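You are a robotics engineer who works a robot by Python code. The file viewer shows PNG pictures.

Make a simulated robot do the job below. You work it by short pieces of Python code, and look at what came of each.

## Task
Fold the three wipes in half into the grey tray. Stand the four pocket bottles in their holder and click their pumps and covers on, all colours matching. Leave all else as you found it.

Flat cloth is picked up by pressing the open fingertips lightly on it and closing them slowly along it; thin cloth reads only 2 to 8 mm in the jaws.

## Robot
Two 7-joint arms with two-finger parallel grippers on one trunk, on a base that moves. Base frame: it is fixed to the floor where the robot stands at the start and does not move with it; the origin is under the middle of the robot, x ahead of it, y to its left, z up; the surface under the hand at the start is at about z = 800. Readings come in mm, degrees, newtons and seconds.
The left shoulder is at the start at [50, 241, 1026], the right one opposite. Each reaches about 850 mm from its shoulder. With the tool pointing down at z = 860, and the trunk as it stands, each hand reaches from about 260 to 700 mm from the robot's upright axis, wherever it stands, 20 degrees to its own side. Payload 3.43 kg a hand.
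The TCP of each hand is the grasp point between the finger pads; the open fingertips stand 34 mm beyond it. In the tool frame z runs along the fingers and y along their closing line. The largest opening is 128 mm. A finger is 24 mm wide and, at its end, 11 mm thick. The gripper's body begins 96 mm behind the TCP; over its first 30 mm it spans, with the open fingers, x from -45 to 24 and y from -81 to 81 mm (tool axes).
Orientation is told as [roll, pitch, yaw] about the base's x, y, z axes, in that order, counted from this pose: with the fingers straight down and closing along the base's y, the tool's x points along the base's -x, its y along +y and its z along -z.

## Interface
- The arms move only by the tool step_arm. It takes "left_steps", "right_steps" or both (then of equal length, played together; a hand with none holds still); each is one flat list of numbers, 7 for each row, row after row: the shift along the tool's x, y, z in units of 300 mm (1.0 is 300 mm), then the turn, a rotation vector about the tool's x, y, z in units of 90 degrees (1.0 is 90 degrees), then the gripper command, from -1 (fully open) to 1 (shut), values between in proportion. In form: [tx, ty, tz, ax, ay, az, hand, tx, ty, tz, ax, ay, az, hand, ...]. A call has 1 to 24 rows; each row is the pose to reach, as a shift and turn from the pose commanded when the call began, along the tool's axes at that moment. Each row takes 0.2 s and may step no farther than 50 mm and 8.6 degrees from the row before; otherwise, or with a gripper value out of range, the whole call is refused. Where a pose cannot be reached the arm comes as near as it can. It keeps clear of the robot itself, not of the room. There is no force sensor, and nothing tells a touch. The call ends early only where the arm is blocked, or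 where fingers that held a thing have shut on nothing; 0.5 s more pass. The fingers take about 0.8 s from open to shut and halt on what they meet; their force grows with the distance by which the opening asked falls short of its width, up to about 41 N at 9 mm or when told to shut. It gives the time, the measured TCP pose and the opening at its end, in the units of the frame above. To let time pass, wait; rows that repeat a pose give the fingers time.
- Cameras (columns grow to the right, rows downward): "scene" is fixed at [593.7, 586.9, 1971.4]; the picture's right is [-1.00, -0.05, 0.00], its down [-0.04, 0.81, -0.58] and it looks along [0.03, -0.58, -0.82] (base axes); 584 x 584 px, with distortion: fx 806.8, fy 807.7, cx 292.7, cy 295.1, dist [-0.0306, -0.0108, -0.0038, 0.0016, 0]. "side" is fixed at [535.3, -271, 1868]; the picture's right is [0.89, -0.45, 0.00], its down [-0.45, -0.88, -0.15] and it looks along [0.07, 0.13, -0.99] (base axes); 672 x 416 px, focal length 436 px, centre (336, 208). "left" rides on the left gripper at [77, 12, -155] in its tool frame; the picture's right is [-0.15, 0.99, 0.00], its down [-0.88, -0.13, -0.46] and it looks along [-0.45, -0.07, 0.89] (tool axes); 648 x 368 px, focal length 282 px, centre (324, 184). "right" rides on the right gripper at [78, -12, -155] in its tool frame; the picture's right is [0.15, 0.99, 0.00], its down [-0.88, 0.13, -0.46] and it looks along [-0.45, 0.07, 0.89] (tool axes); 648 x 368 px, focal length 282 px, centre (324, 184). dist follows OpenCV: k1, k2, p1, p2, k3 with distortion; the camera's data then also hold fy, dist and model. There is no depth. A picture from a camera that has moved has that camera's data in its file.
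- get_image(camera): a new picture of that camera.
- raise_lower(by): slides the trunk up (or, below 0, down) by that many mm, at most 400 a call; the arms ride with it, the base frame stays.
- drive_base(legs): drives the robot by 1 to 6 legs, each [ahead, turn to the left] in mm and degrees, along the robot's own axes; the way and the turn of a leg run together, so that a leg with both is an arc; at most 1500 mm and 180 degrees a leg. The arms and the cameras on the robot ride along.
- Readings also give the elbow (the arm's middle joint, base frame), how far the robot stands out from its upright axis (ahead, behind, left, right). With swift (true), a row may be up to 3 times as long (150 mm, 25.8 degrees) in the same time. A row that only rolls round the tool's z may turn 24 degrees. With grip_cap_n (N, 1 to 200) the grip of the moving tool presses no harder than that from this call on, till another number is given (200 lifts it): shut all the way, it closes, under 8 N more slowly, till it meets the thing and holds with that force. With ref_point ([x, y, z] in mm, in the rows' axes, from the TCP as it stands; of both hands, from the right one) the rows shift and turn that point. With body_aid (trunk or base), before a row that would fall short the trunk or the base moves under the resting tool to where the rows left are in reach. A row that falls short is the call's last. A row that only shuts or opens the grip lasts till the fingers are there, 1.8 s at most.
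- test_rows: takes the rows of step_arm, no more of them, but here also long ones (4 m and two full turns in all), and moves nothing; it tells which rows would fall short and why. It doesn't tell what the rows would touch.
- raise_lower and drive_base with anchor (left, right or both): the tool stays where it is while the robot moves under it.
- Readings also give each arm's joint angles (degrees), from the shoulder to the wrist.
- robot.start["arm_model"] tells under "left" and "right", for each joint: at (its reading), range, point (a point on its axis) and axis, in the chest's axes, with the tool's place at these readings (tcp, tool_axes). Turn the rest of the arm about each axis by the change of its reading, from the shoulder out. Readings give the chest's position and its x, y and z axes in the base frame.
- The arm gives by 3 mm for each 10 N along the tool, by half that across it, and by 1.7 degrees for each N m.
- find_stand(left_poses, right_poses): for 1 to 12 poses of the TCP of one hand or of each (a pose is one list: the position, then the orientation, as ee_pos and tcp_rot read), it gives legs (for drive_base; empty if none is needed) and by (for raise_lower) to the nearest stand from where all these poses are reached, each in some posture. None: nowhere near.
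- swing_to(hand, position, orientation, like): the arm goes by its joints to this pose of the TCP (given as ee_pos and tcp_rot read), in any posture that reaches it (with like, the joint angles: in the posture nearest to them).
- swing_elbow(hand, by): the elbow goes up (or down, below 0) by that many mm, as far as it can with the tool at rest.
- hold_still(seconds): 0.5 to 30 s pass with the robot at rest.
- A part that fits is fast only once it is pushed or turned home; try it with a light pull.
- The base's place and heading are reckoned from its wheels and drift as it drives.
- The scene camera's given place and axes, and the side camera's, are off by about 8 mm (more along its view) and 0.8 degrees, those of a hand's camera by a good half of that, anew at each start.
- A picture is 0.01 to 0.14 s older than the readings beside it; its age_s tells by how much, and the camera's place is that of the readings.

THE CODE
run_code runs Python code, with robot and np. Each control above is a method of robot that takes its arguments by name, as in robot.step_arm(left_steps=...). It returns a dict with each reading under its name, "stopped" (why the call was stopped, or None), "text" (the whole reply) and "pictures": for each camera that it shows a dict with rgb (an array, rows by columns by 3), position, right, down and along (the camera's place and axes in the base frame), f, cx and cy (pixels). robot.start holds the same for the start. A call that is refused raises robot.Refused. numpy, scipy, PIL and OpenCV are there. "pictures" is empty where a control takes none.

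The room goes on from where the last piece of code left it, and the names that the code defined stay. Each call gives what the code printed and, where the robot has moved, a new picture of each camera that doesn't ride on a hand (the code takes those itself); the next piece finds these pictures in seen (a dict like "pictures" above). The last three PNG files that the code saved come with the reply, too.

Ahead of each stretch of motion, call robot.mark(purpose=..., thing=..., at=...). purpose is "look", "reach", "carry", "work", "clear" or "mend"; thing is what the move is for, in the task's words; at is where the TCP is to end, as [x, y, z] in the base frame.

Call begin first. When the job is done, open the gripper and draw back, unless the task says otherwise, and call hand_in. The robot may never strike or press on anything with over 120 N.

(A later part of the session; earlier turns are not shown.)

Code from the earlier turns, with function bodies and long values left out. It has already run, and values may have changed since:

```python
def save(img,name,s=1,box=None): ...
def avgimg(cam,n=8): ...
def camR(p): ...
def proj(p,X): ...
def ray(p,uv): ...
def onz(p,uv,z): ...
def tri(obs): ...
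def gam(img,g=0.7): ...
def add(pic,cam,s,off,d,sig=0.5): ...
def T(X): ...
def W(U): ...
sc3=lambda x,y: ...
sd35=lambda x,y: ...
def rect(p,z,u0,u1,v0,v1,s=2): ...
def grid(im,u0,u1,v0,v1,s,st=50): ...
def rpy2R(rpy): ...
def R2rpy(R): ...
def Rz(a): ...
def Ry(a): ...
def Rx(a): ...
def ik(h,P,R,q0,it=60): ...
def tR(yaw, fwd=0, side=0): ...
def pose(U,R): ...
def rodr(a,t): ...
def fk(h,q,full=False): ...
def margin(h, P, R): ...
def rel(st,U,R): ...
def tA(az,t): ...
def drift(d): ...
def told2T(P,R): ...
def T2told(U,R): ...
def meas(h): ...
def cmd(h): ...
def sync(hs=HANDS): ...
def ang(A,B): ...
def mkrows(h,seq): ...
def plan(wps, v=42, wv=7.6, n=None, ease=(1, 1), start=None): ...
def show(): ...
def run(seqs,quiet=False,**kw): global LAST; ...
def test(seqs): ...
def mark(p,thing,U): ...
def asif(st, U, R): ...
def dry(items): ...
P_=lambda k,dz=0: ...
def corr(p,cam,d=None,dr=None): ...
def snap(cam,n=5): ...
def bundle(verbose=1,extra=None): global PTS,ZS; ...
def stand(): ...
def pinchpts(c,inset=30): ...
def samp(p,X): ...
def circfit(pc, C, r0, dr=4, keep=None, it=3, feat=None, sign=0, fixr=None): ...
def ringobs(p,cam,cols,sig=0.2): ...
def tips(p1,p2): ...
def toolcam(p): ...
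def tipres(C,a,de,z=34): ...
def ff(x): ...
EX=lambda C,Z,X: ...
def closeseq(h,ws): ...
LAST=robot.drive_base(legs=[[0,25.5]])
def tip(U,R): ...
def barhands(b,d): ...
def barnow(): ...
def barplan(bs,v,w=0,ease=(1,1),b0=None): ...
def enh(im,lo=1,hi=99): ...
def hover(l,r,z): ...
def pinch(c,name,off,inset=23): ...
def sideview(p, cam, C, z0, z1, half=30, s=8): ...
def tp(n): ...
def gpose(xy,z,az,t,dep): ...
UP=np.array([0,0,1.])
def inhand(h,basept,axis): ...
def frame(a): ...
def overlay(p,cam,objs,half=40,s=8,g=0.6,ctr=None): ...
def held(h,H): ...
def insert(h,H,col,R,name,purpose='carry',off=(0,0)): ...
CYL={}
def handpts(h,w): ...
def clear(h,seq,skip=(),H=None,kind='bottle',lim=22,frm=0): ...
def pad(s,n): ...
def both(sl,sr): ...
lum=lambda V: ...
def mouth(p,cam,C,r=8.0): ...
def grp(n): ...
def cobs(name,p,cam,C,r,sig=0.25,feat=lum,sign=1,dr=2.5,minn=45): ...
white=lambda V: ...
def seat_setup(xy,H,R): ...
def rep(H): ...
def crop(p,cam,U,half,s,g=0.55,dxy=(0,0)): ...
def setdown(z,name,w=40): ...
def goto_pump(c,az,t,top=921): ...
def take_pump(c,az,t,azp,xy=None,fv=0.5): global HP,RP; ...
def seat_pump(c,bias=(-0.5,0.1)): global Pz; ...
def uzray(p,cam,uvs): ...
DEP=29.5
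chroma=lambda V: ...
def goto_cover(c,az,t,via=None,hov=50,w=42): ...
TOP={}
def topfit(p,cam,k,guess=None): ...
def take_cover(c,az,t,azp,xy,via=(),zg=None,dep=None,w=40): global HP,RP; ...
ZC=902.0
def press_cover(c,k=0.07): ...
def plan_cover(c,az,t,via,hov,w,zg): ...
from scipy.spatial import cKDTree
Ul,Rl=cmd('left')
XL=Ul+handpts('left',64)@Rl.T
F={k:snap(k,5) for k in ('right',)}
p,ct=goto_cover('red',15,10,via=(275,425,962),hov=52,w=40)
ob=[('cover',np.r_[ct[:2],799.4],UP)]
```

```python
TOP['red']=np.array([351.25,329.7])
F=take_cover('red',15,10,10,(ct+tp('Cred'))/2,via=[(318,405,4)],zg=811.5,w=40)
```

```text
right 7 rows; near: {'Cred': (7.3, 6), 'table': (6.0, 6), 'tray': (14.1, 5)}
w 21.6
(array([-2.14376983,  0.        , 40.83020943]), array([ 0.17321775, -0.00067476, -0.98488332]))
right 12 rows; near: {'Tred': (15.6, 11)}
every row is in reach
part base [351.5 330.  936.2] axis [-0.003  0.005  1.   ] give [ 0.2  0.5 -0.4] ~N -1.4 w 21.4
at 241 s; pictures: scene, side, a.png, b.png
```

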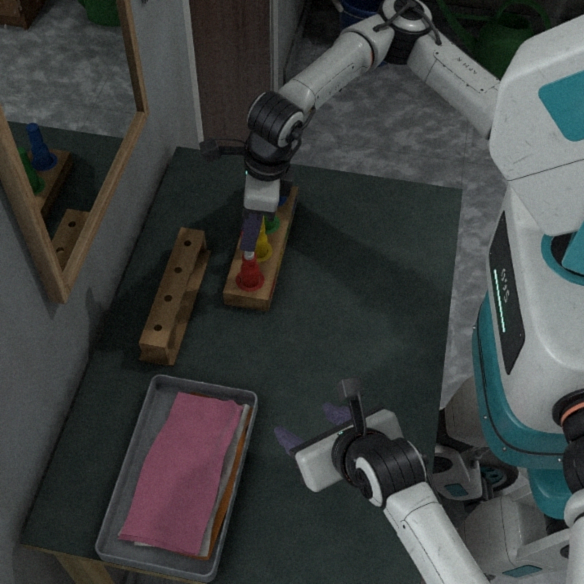

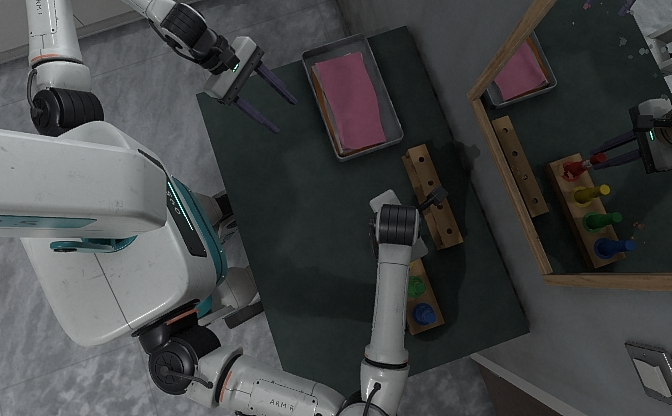

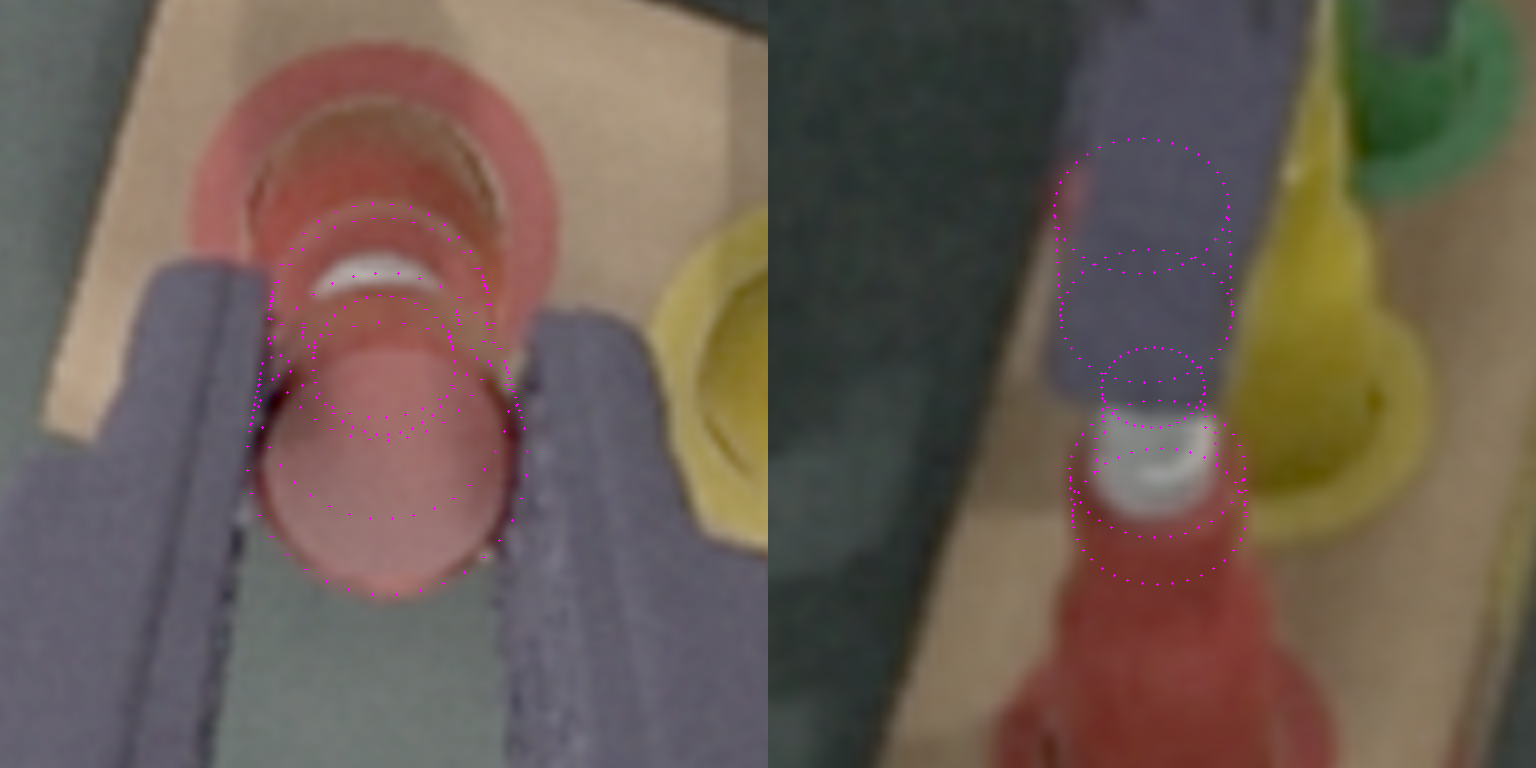

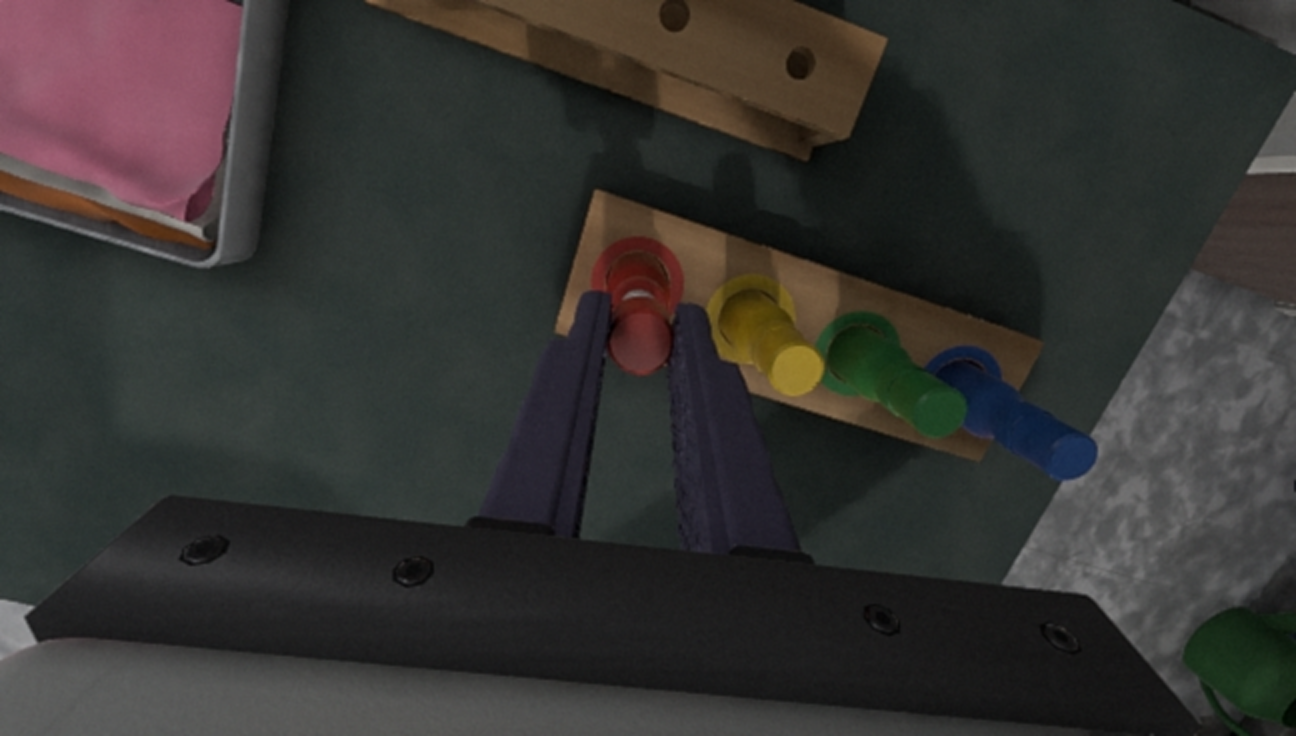

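```python
c='red'
Pz,e0=seat_setup(TOP[c]+[-0.1,-0.1],HP,RP)
mark('work',c+' cover',Pz(902))
run({'right':[(Pz(z),RP,0) for z in (932,926,921.5,918,915,912,909,906,903.5,901.5,900)]},True); rep(HP)
F={k:snap(k,5) for k in ('scene','right')}
ob=[('cover',*held('right',HP))]
save(np.hstack([overlay(F['right'],'right',ob,48,8,0.5,held('right',HP)[0]-5*UP),overlay(F['scene'],'scene',ob,32,12,0.6,held('right',HP)[0]-5*UP)]),'a.png')
```

```text
part base [351.8 329.9 903. ] axis [-0.004  0.005  1.   ] give [0.7 1.  3. ] ~N 9.9 w 21.4
at 244 s; pictures: scene, side, a.png
```

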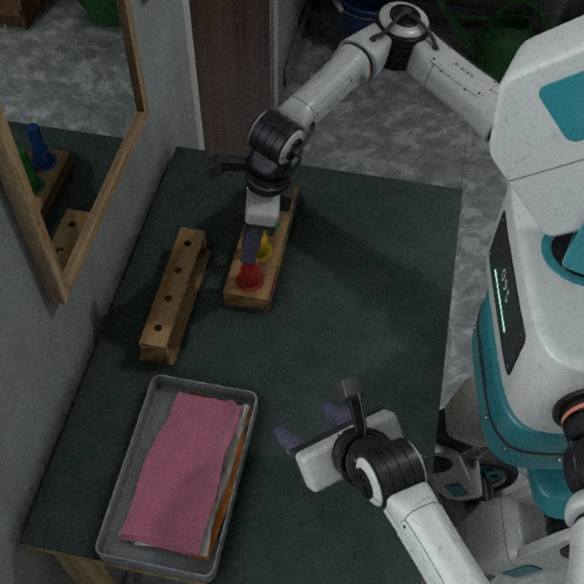

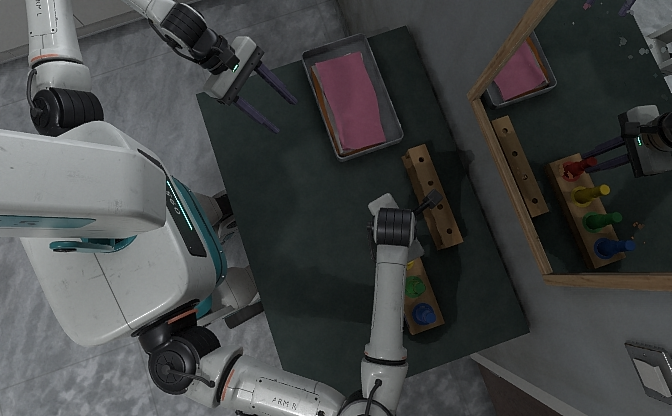

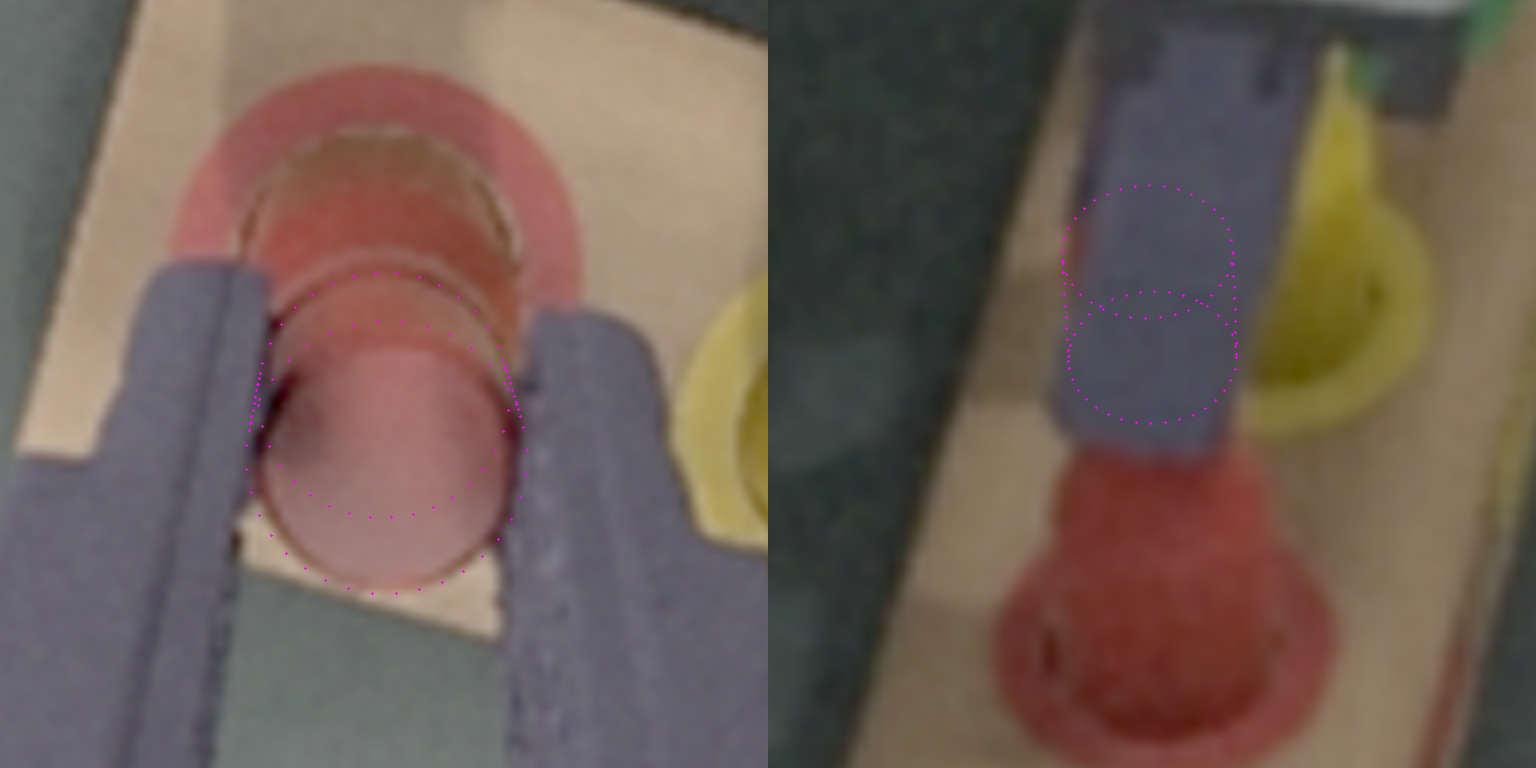

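```python
press_cover('red',0.10)
```

```text
part base [351.2 330.4 901.7] axis [-0.016  0.001  1.   ] give [ 0.9  1.7 11.6] ~N 38.6 w 21.4
part base [351.  329.4 913.3] axis [-0.001  0.005  1.   ] give [0.1 0.5 0.3] ~N 0.9 w 21.4
at 246 s; pictures: scene, side, a.png
```

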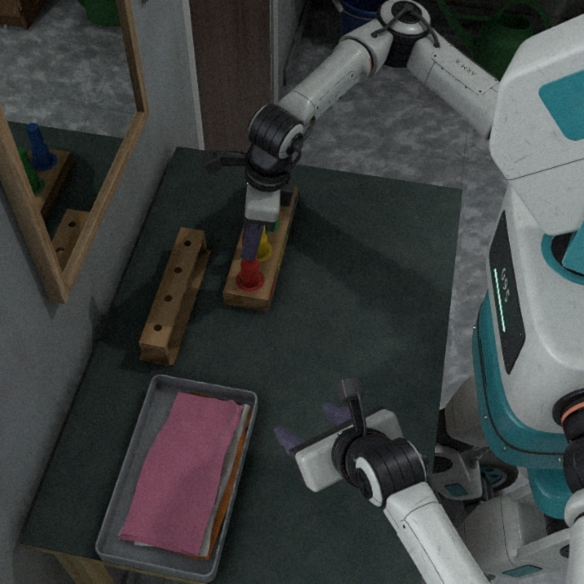

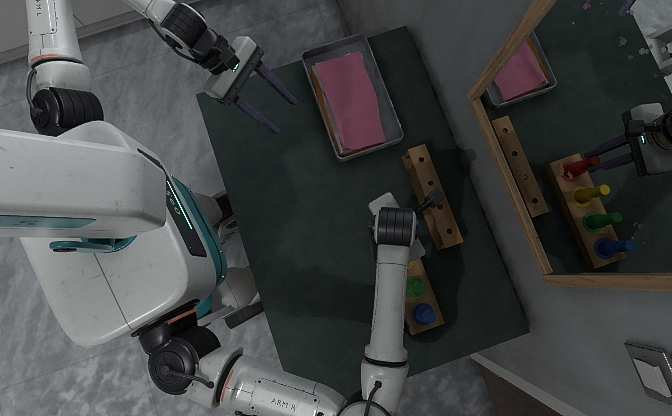

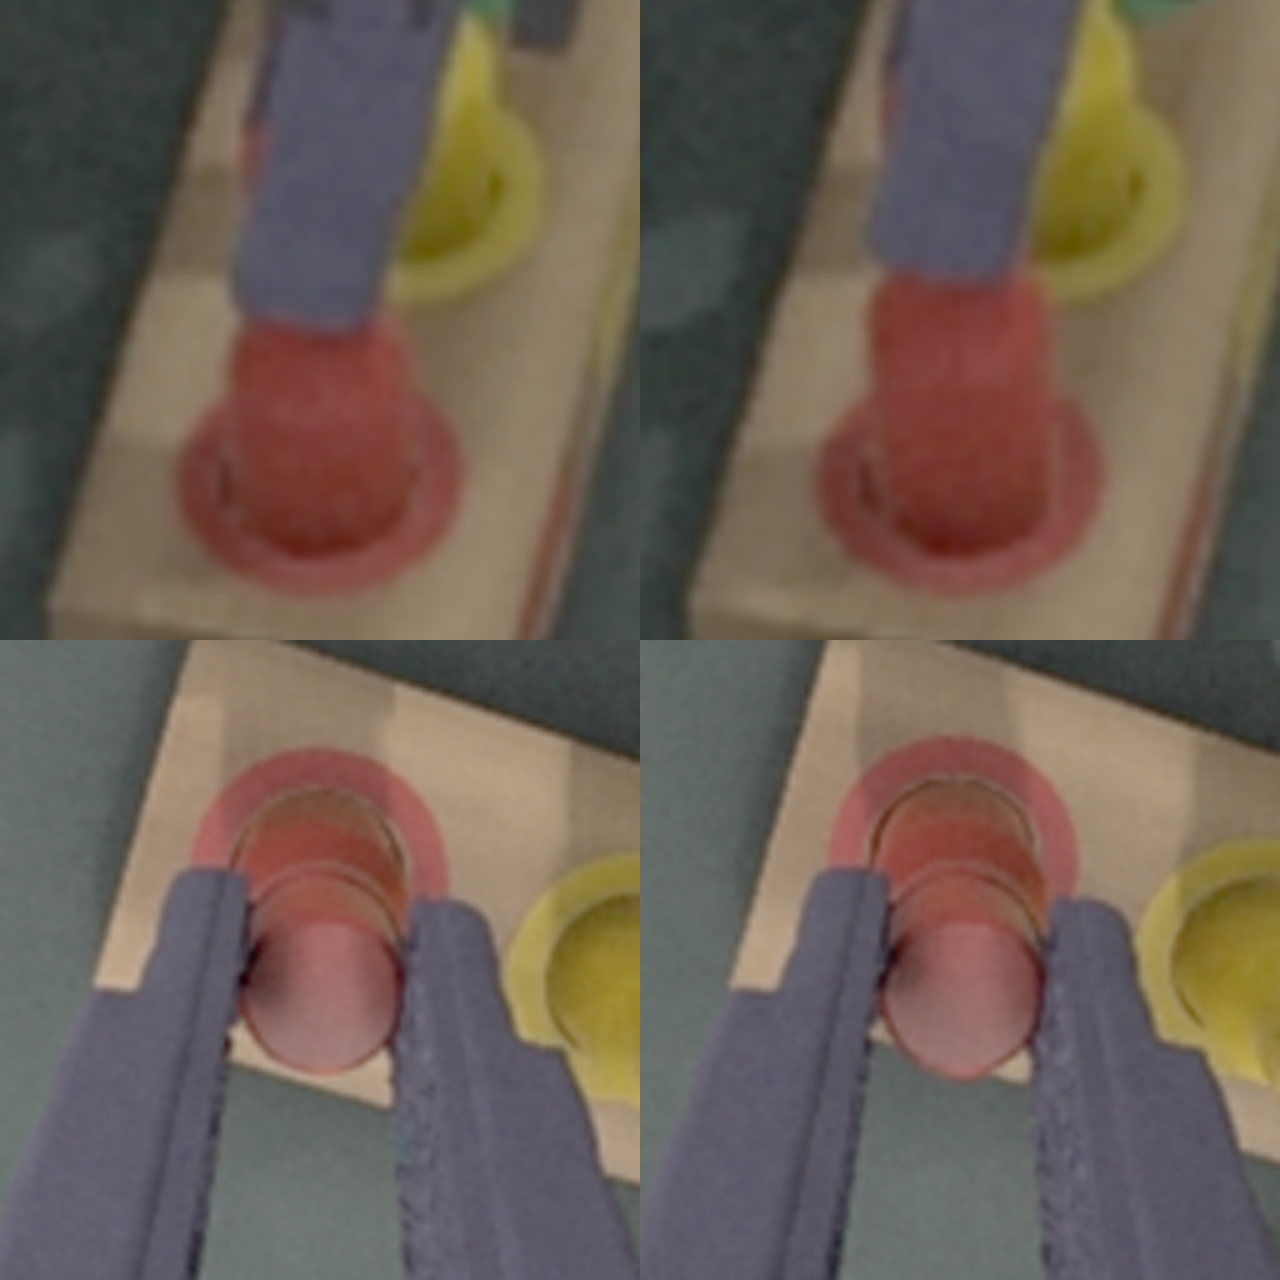

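```python
setdown(ZC+0.3,'red cover')
CYL['Kred']=(*tp('Hred')[:2],12.3,891,926)
Ur,Rr_=cmd('right')
s=plan({'right':[(np.r_[Ur[:2]+[-6,-1],978],Rr_,42),(np.array([280,322,1000.]),tA(10,12),64),(np.array([195,312,1005.]),tA(10,14),90)]},v=[20,32,30])
nb=clear('right',s['right']); rr=test(s); assert 'every row' in rr['text']
mark('clear','red cover',s['right'][-1][0]); run(s,True)
F={k:snap(k,6) for k in ('scene','side','right','left')}
print(LAST['right_width'],LAST['left_width'])
ob=[('cover',np.r_[TOP[c],901.8],UP) for c in TOP]
Uc=np.array([351.,231,880])
save(np.hstack([overlay(F['scene'],'scene',ob,80,5,0.6,Uc),crop(F['scene'],'scene',Uc,80,5)]),'a.png')
save(gam(F['right']['rgb'],.7),'b.png',2); save(gam(F['left']['rgb'],.7),'c.png',2)
```

```text
right 9 rows; near: {'Bred': (20.0, 0), 'Tyellow': (20.5, 1), 'Tred': (7.6, 0), 'Kyellow': (17.9, 0), 'Kred': (7.6, 0)}
every row is in reach
89.7 64.6
at 249 s; pictures: scene, side, a.png, b.png, c.png
```

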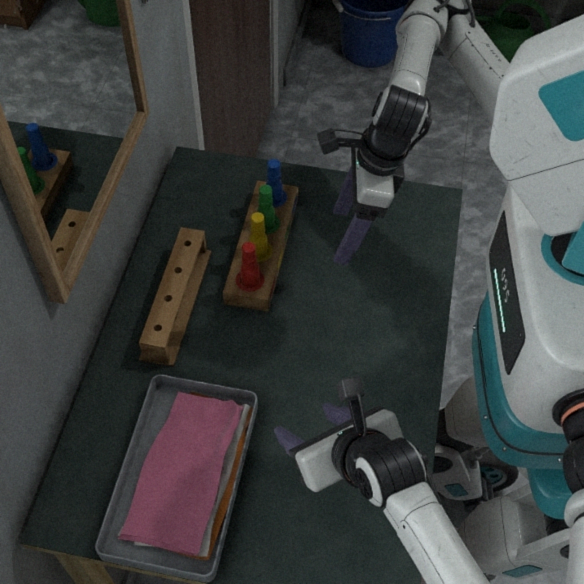

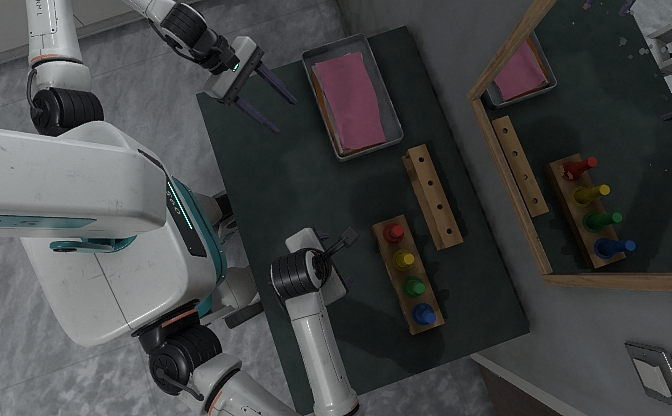

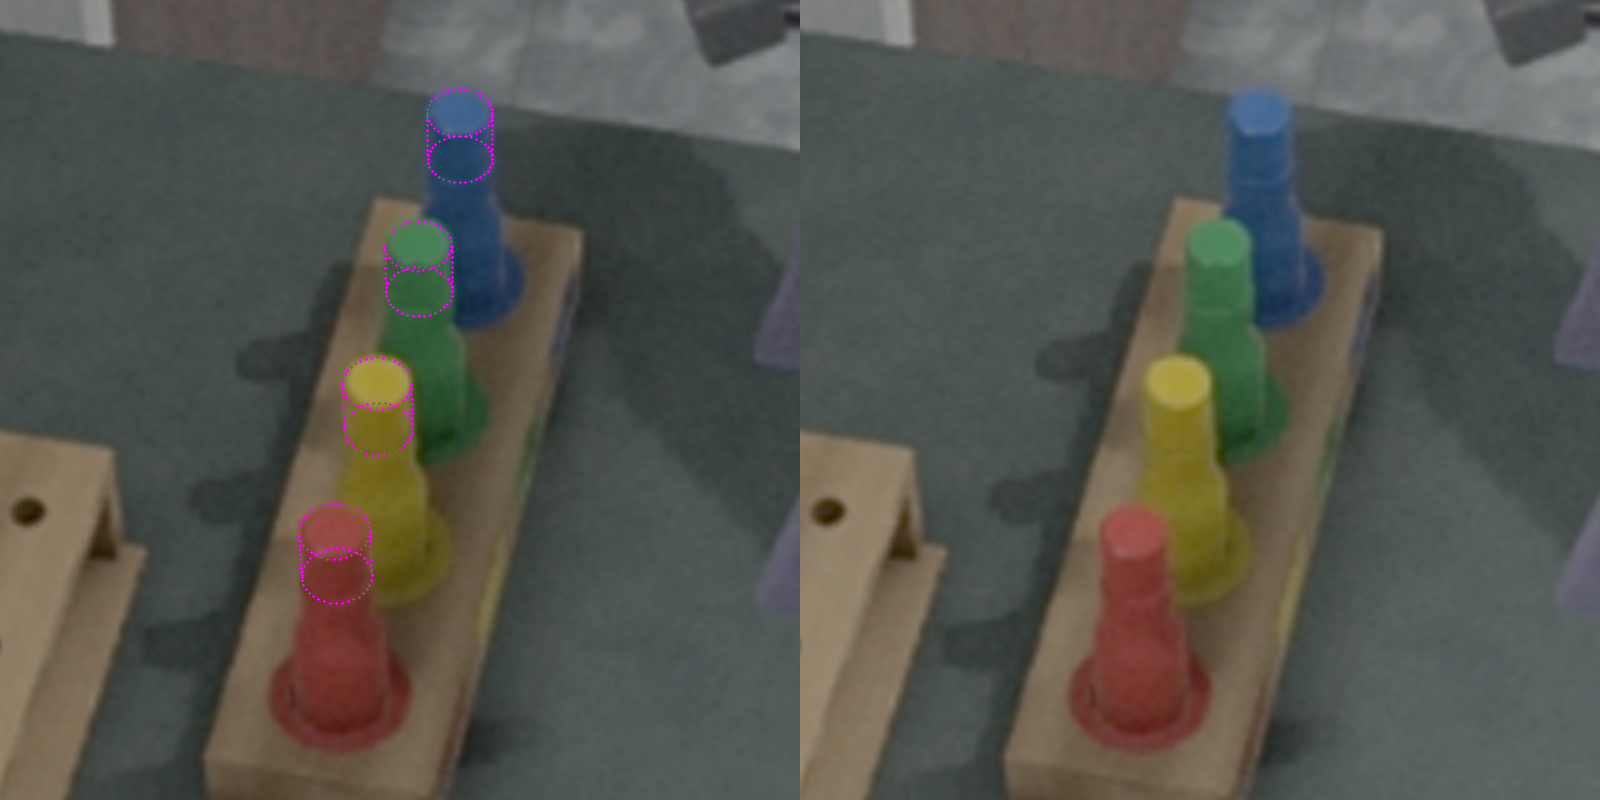

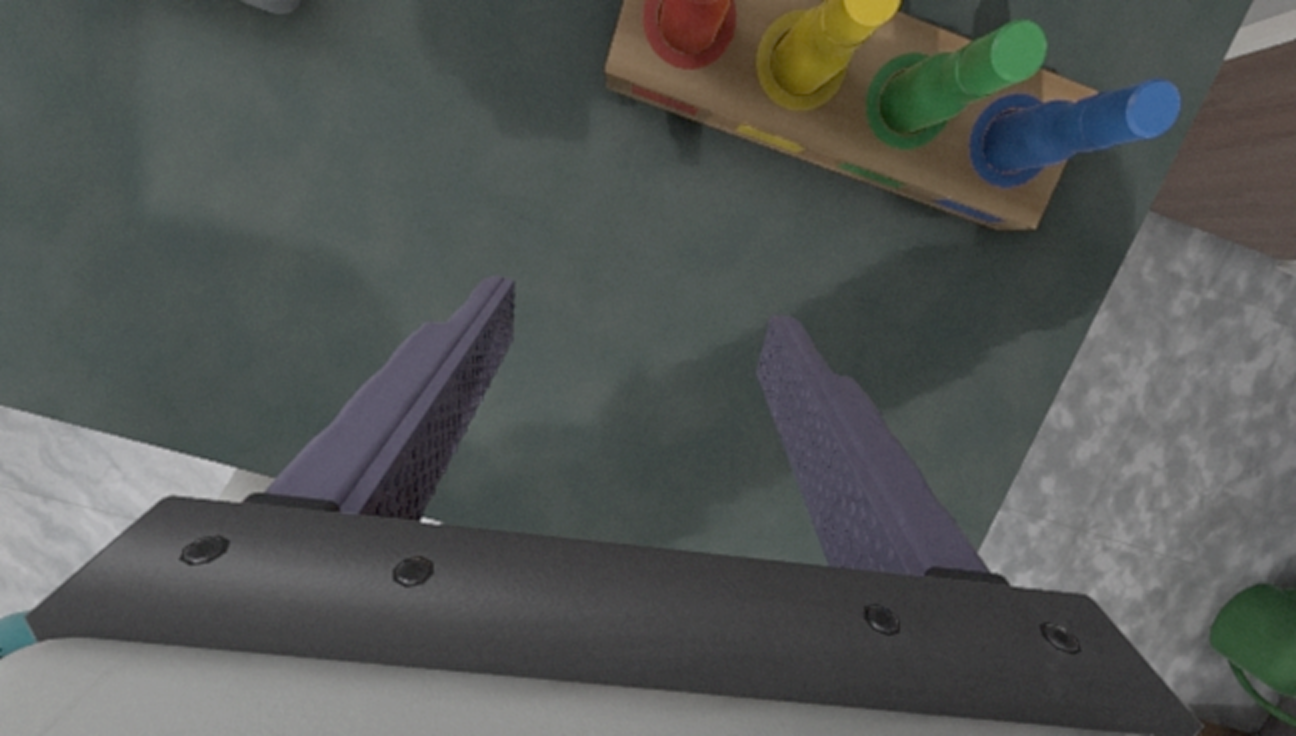

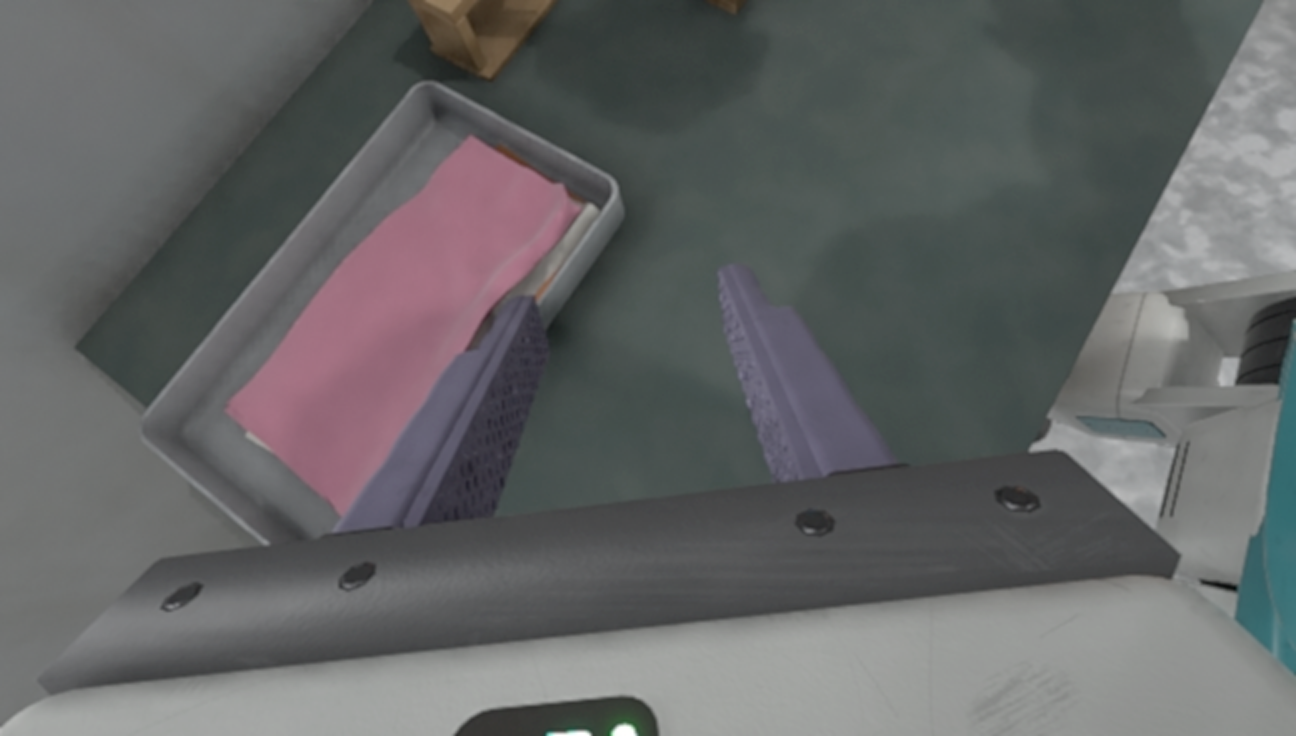

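```python
S0=robot.start['pictures']
save(np.hstack([gam(S0['scene']['rgb'],.7),gam(F['scene']['rgb'],.7)]),'a.png',1.4)
save(np.vstack([gam(S0['side']['rgb'],.7),gam(F['side']['rgb'],.7)]),'b.png',1.5)
save(np.hstack([crop(F['scene'],'scene',np.array([376.,692,810]),115,4),crop(F['side'],'side',np.array([376.,692,810]),77,6)[:920,:920]]),'c.png')
```

```text
at 249 s; pictures: a.png, b.png, c.png
```

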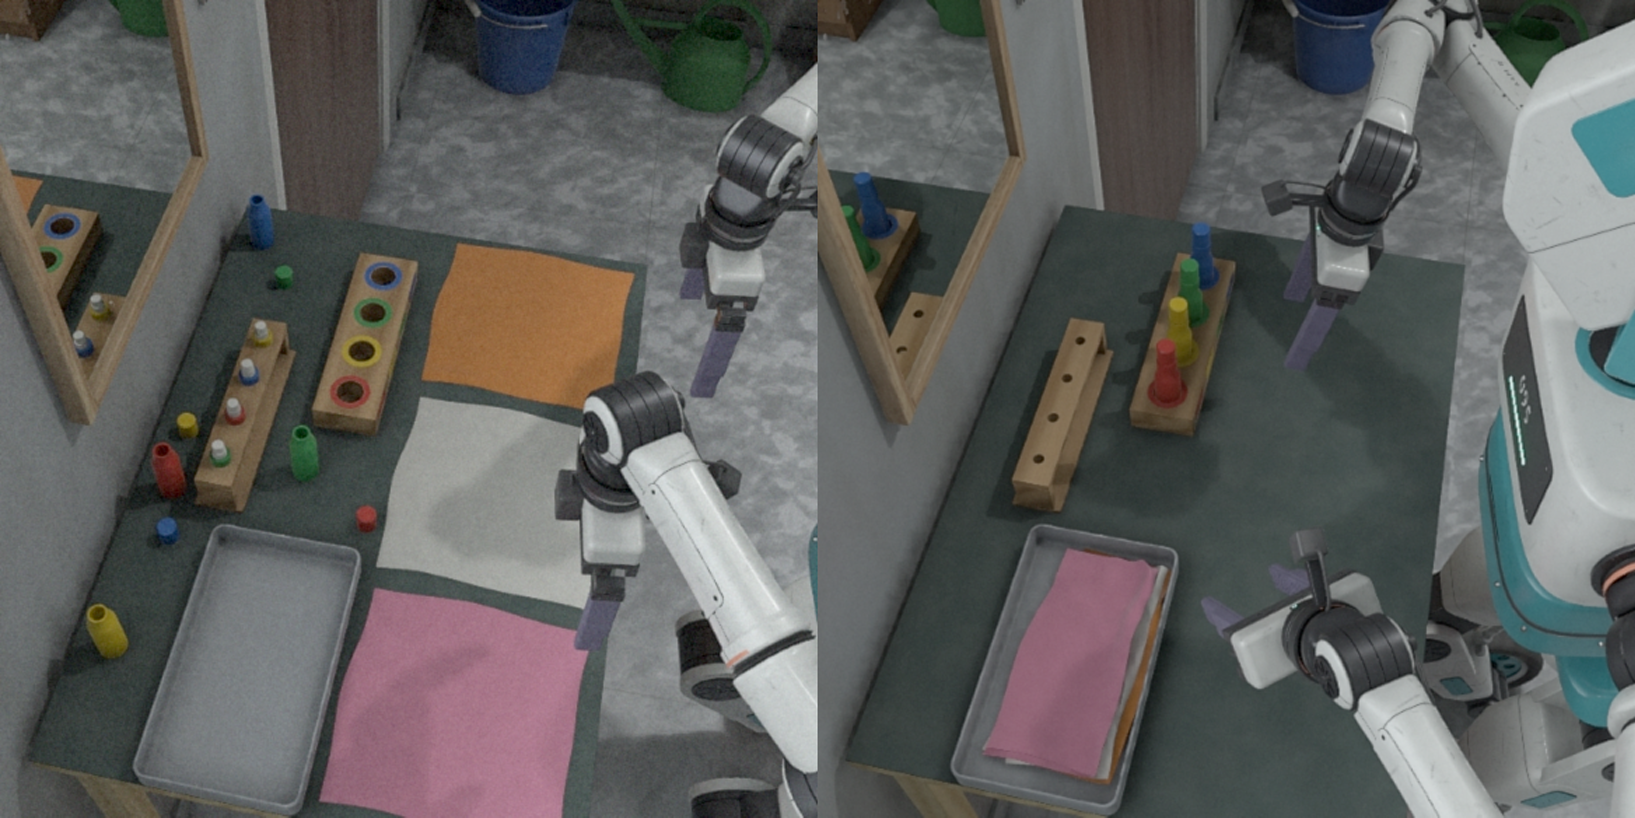

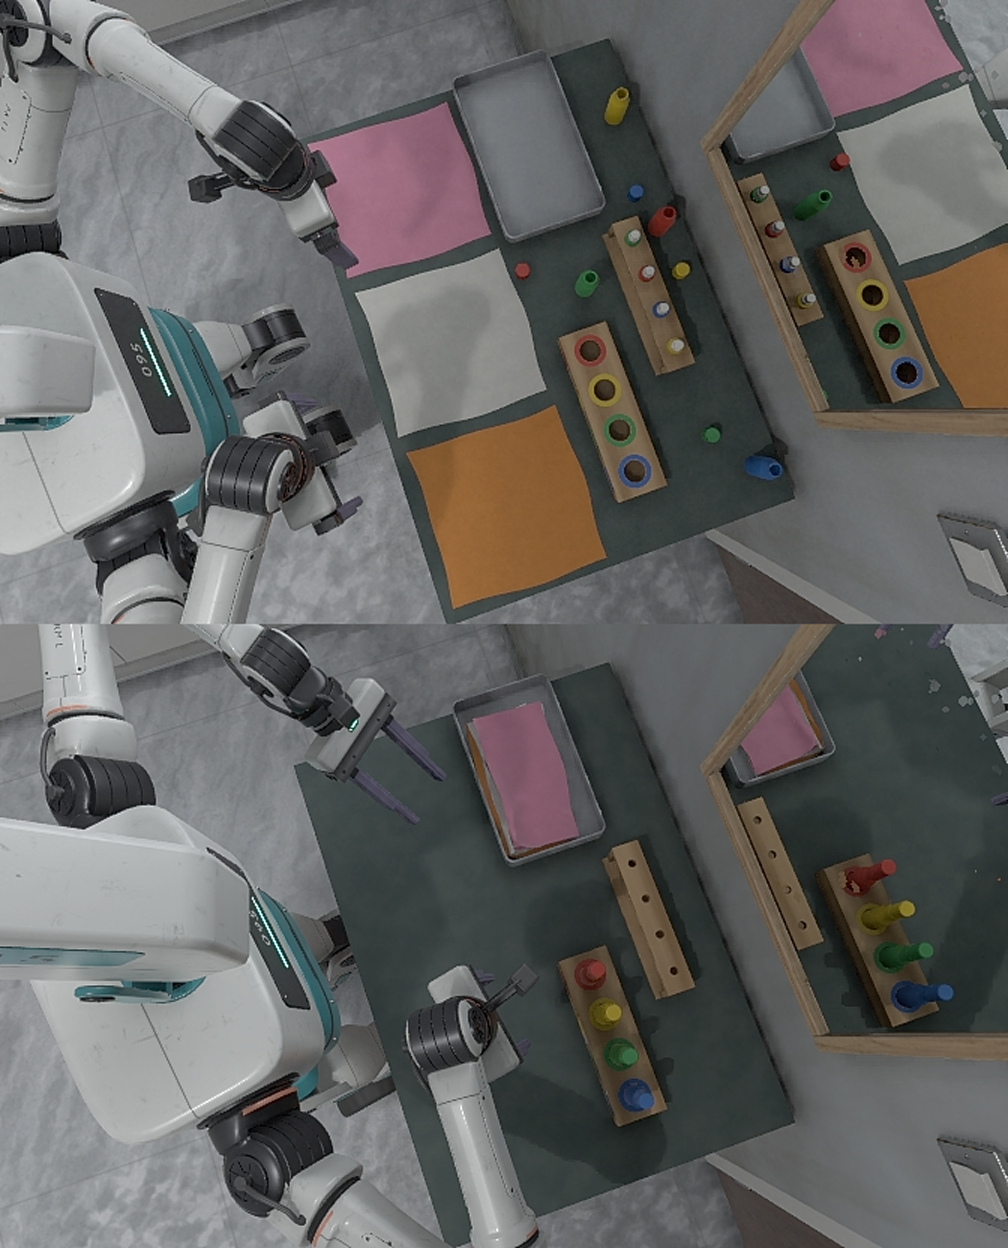

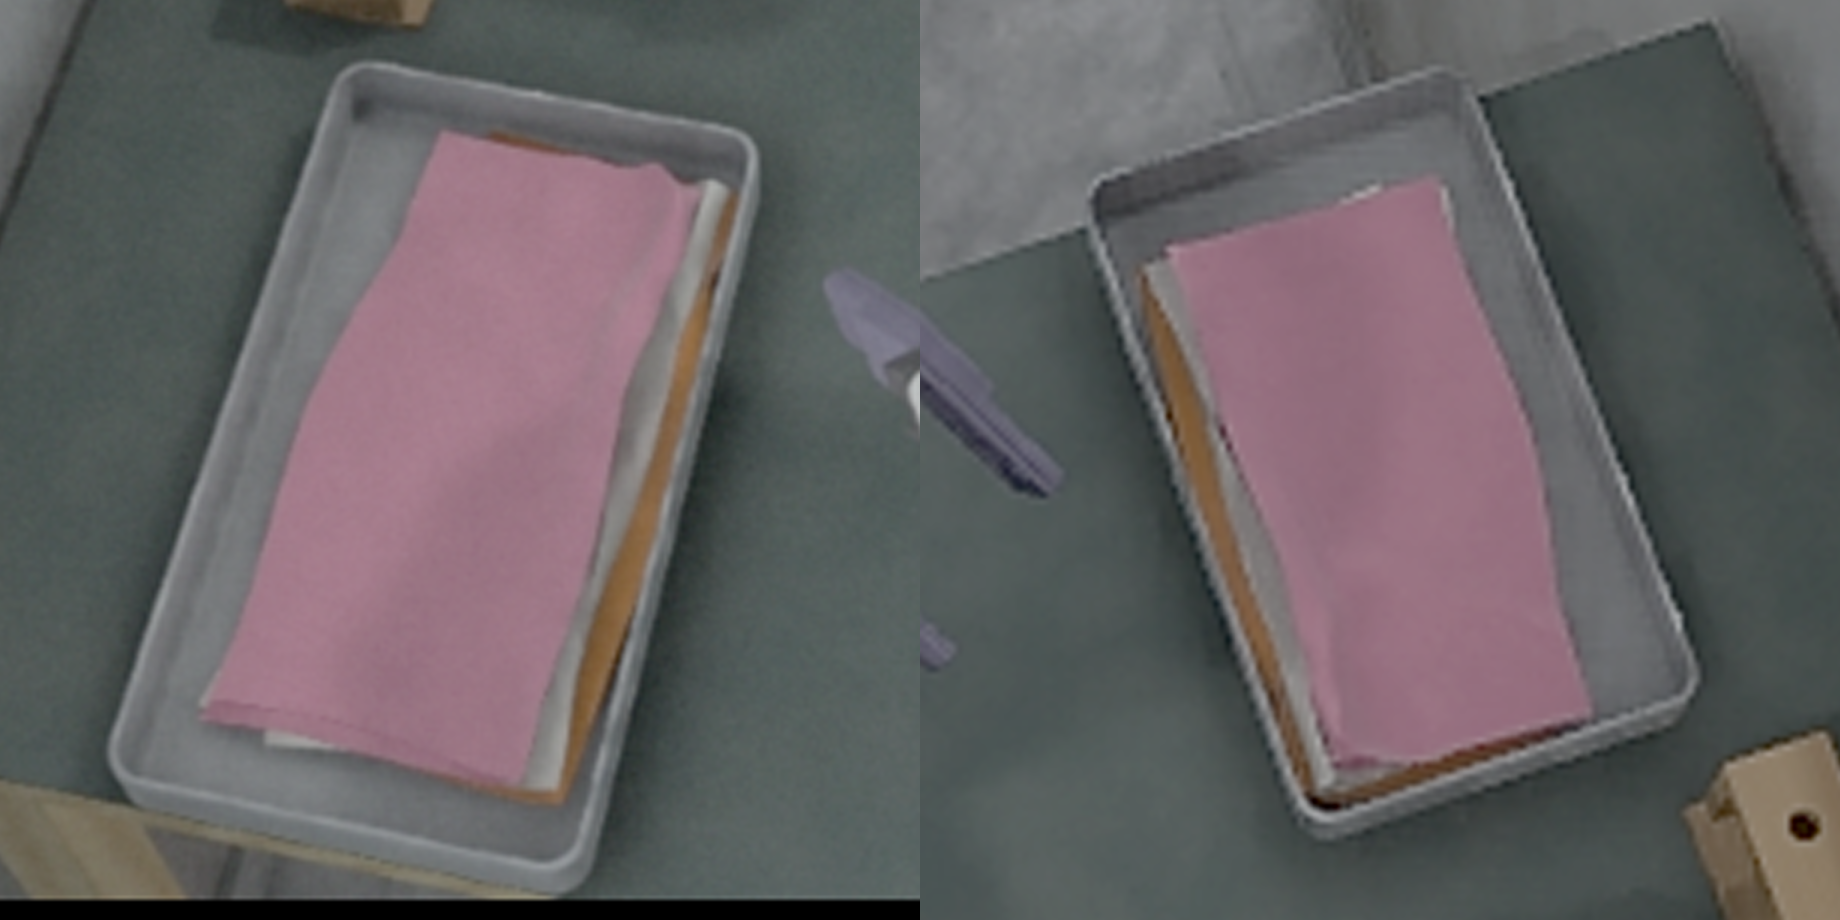

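Request:
hand_in()

```text
Handed in.
```

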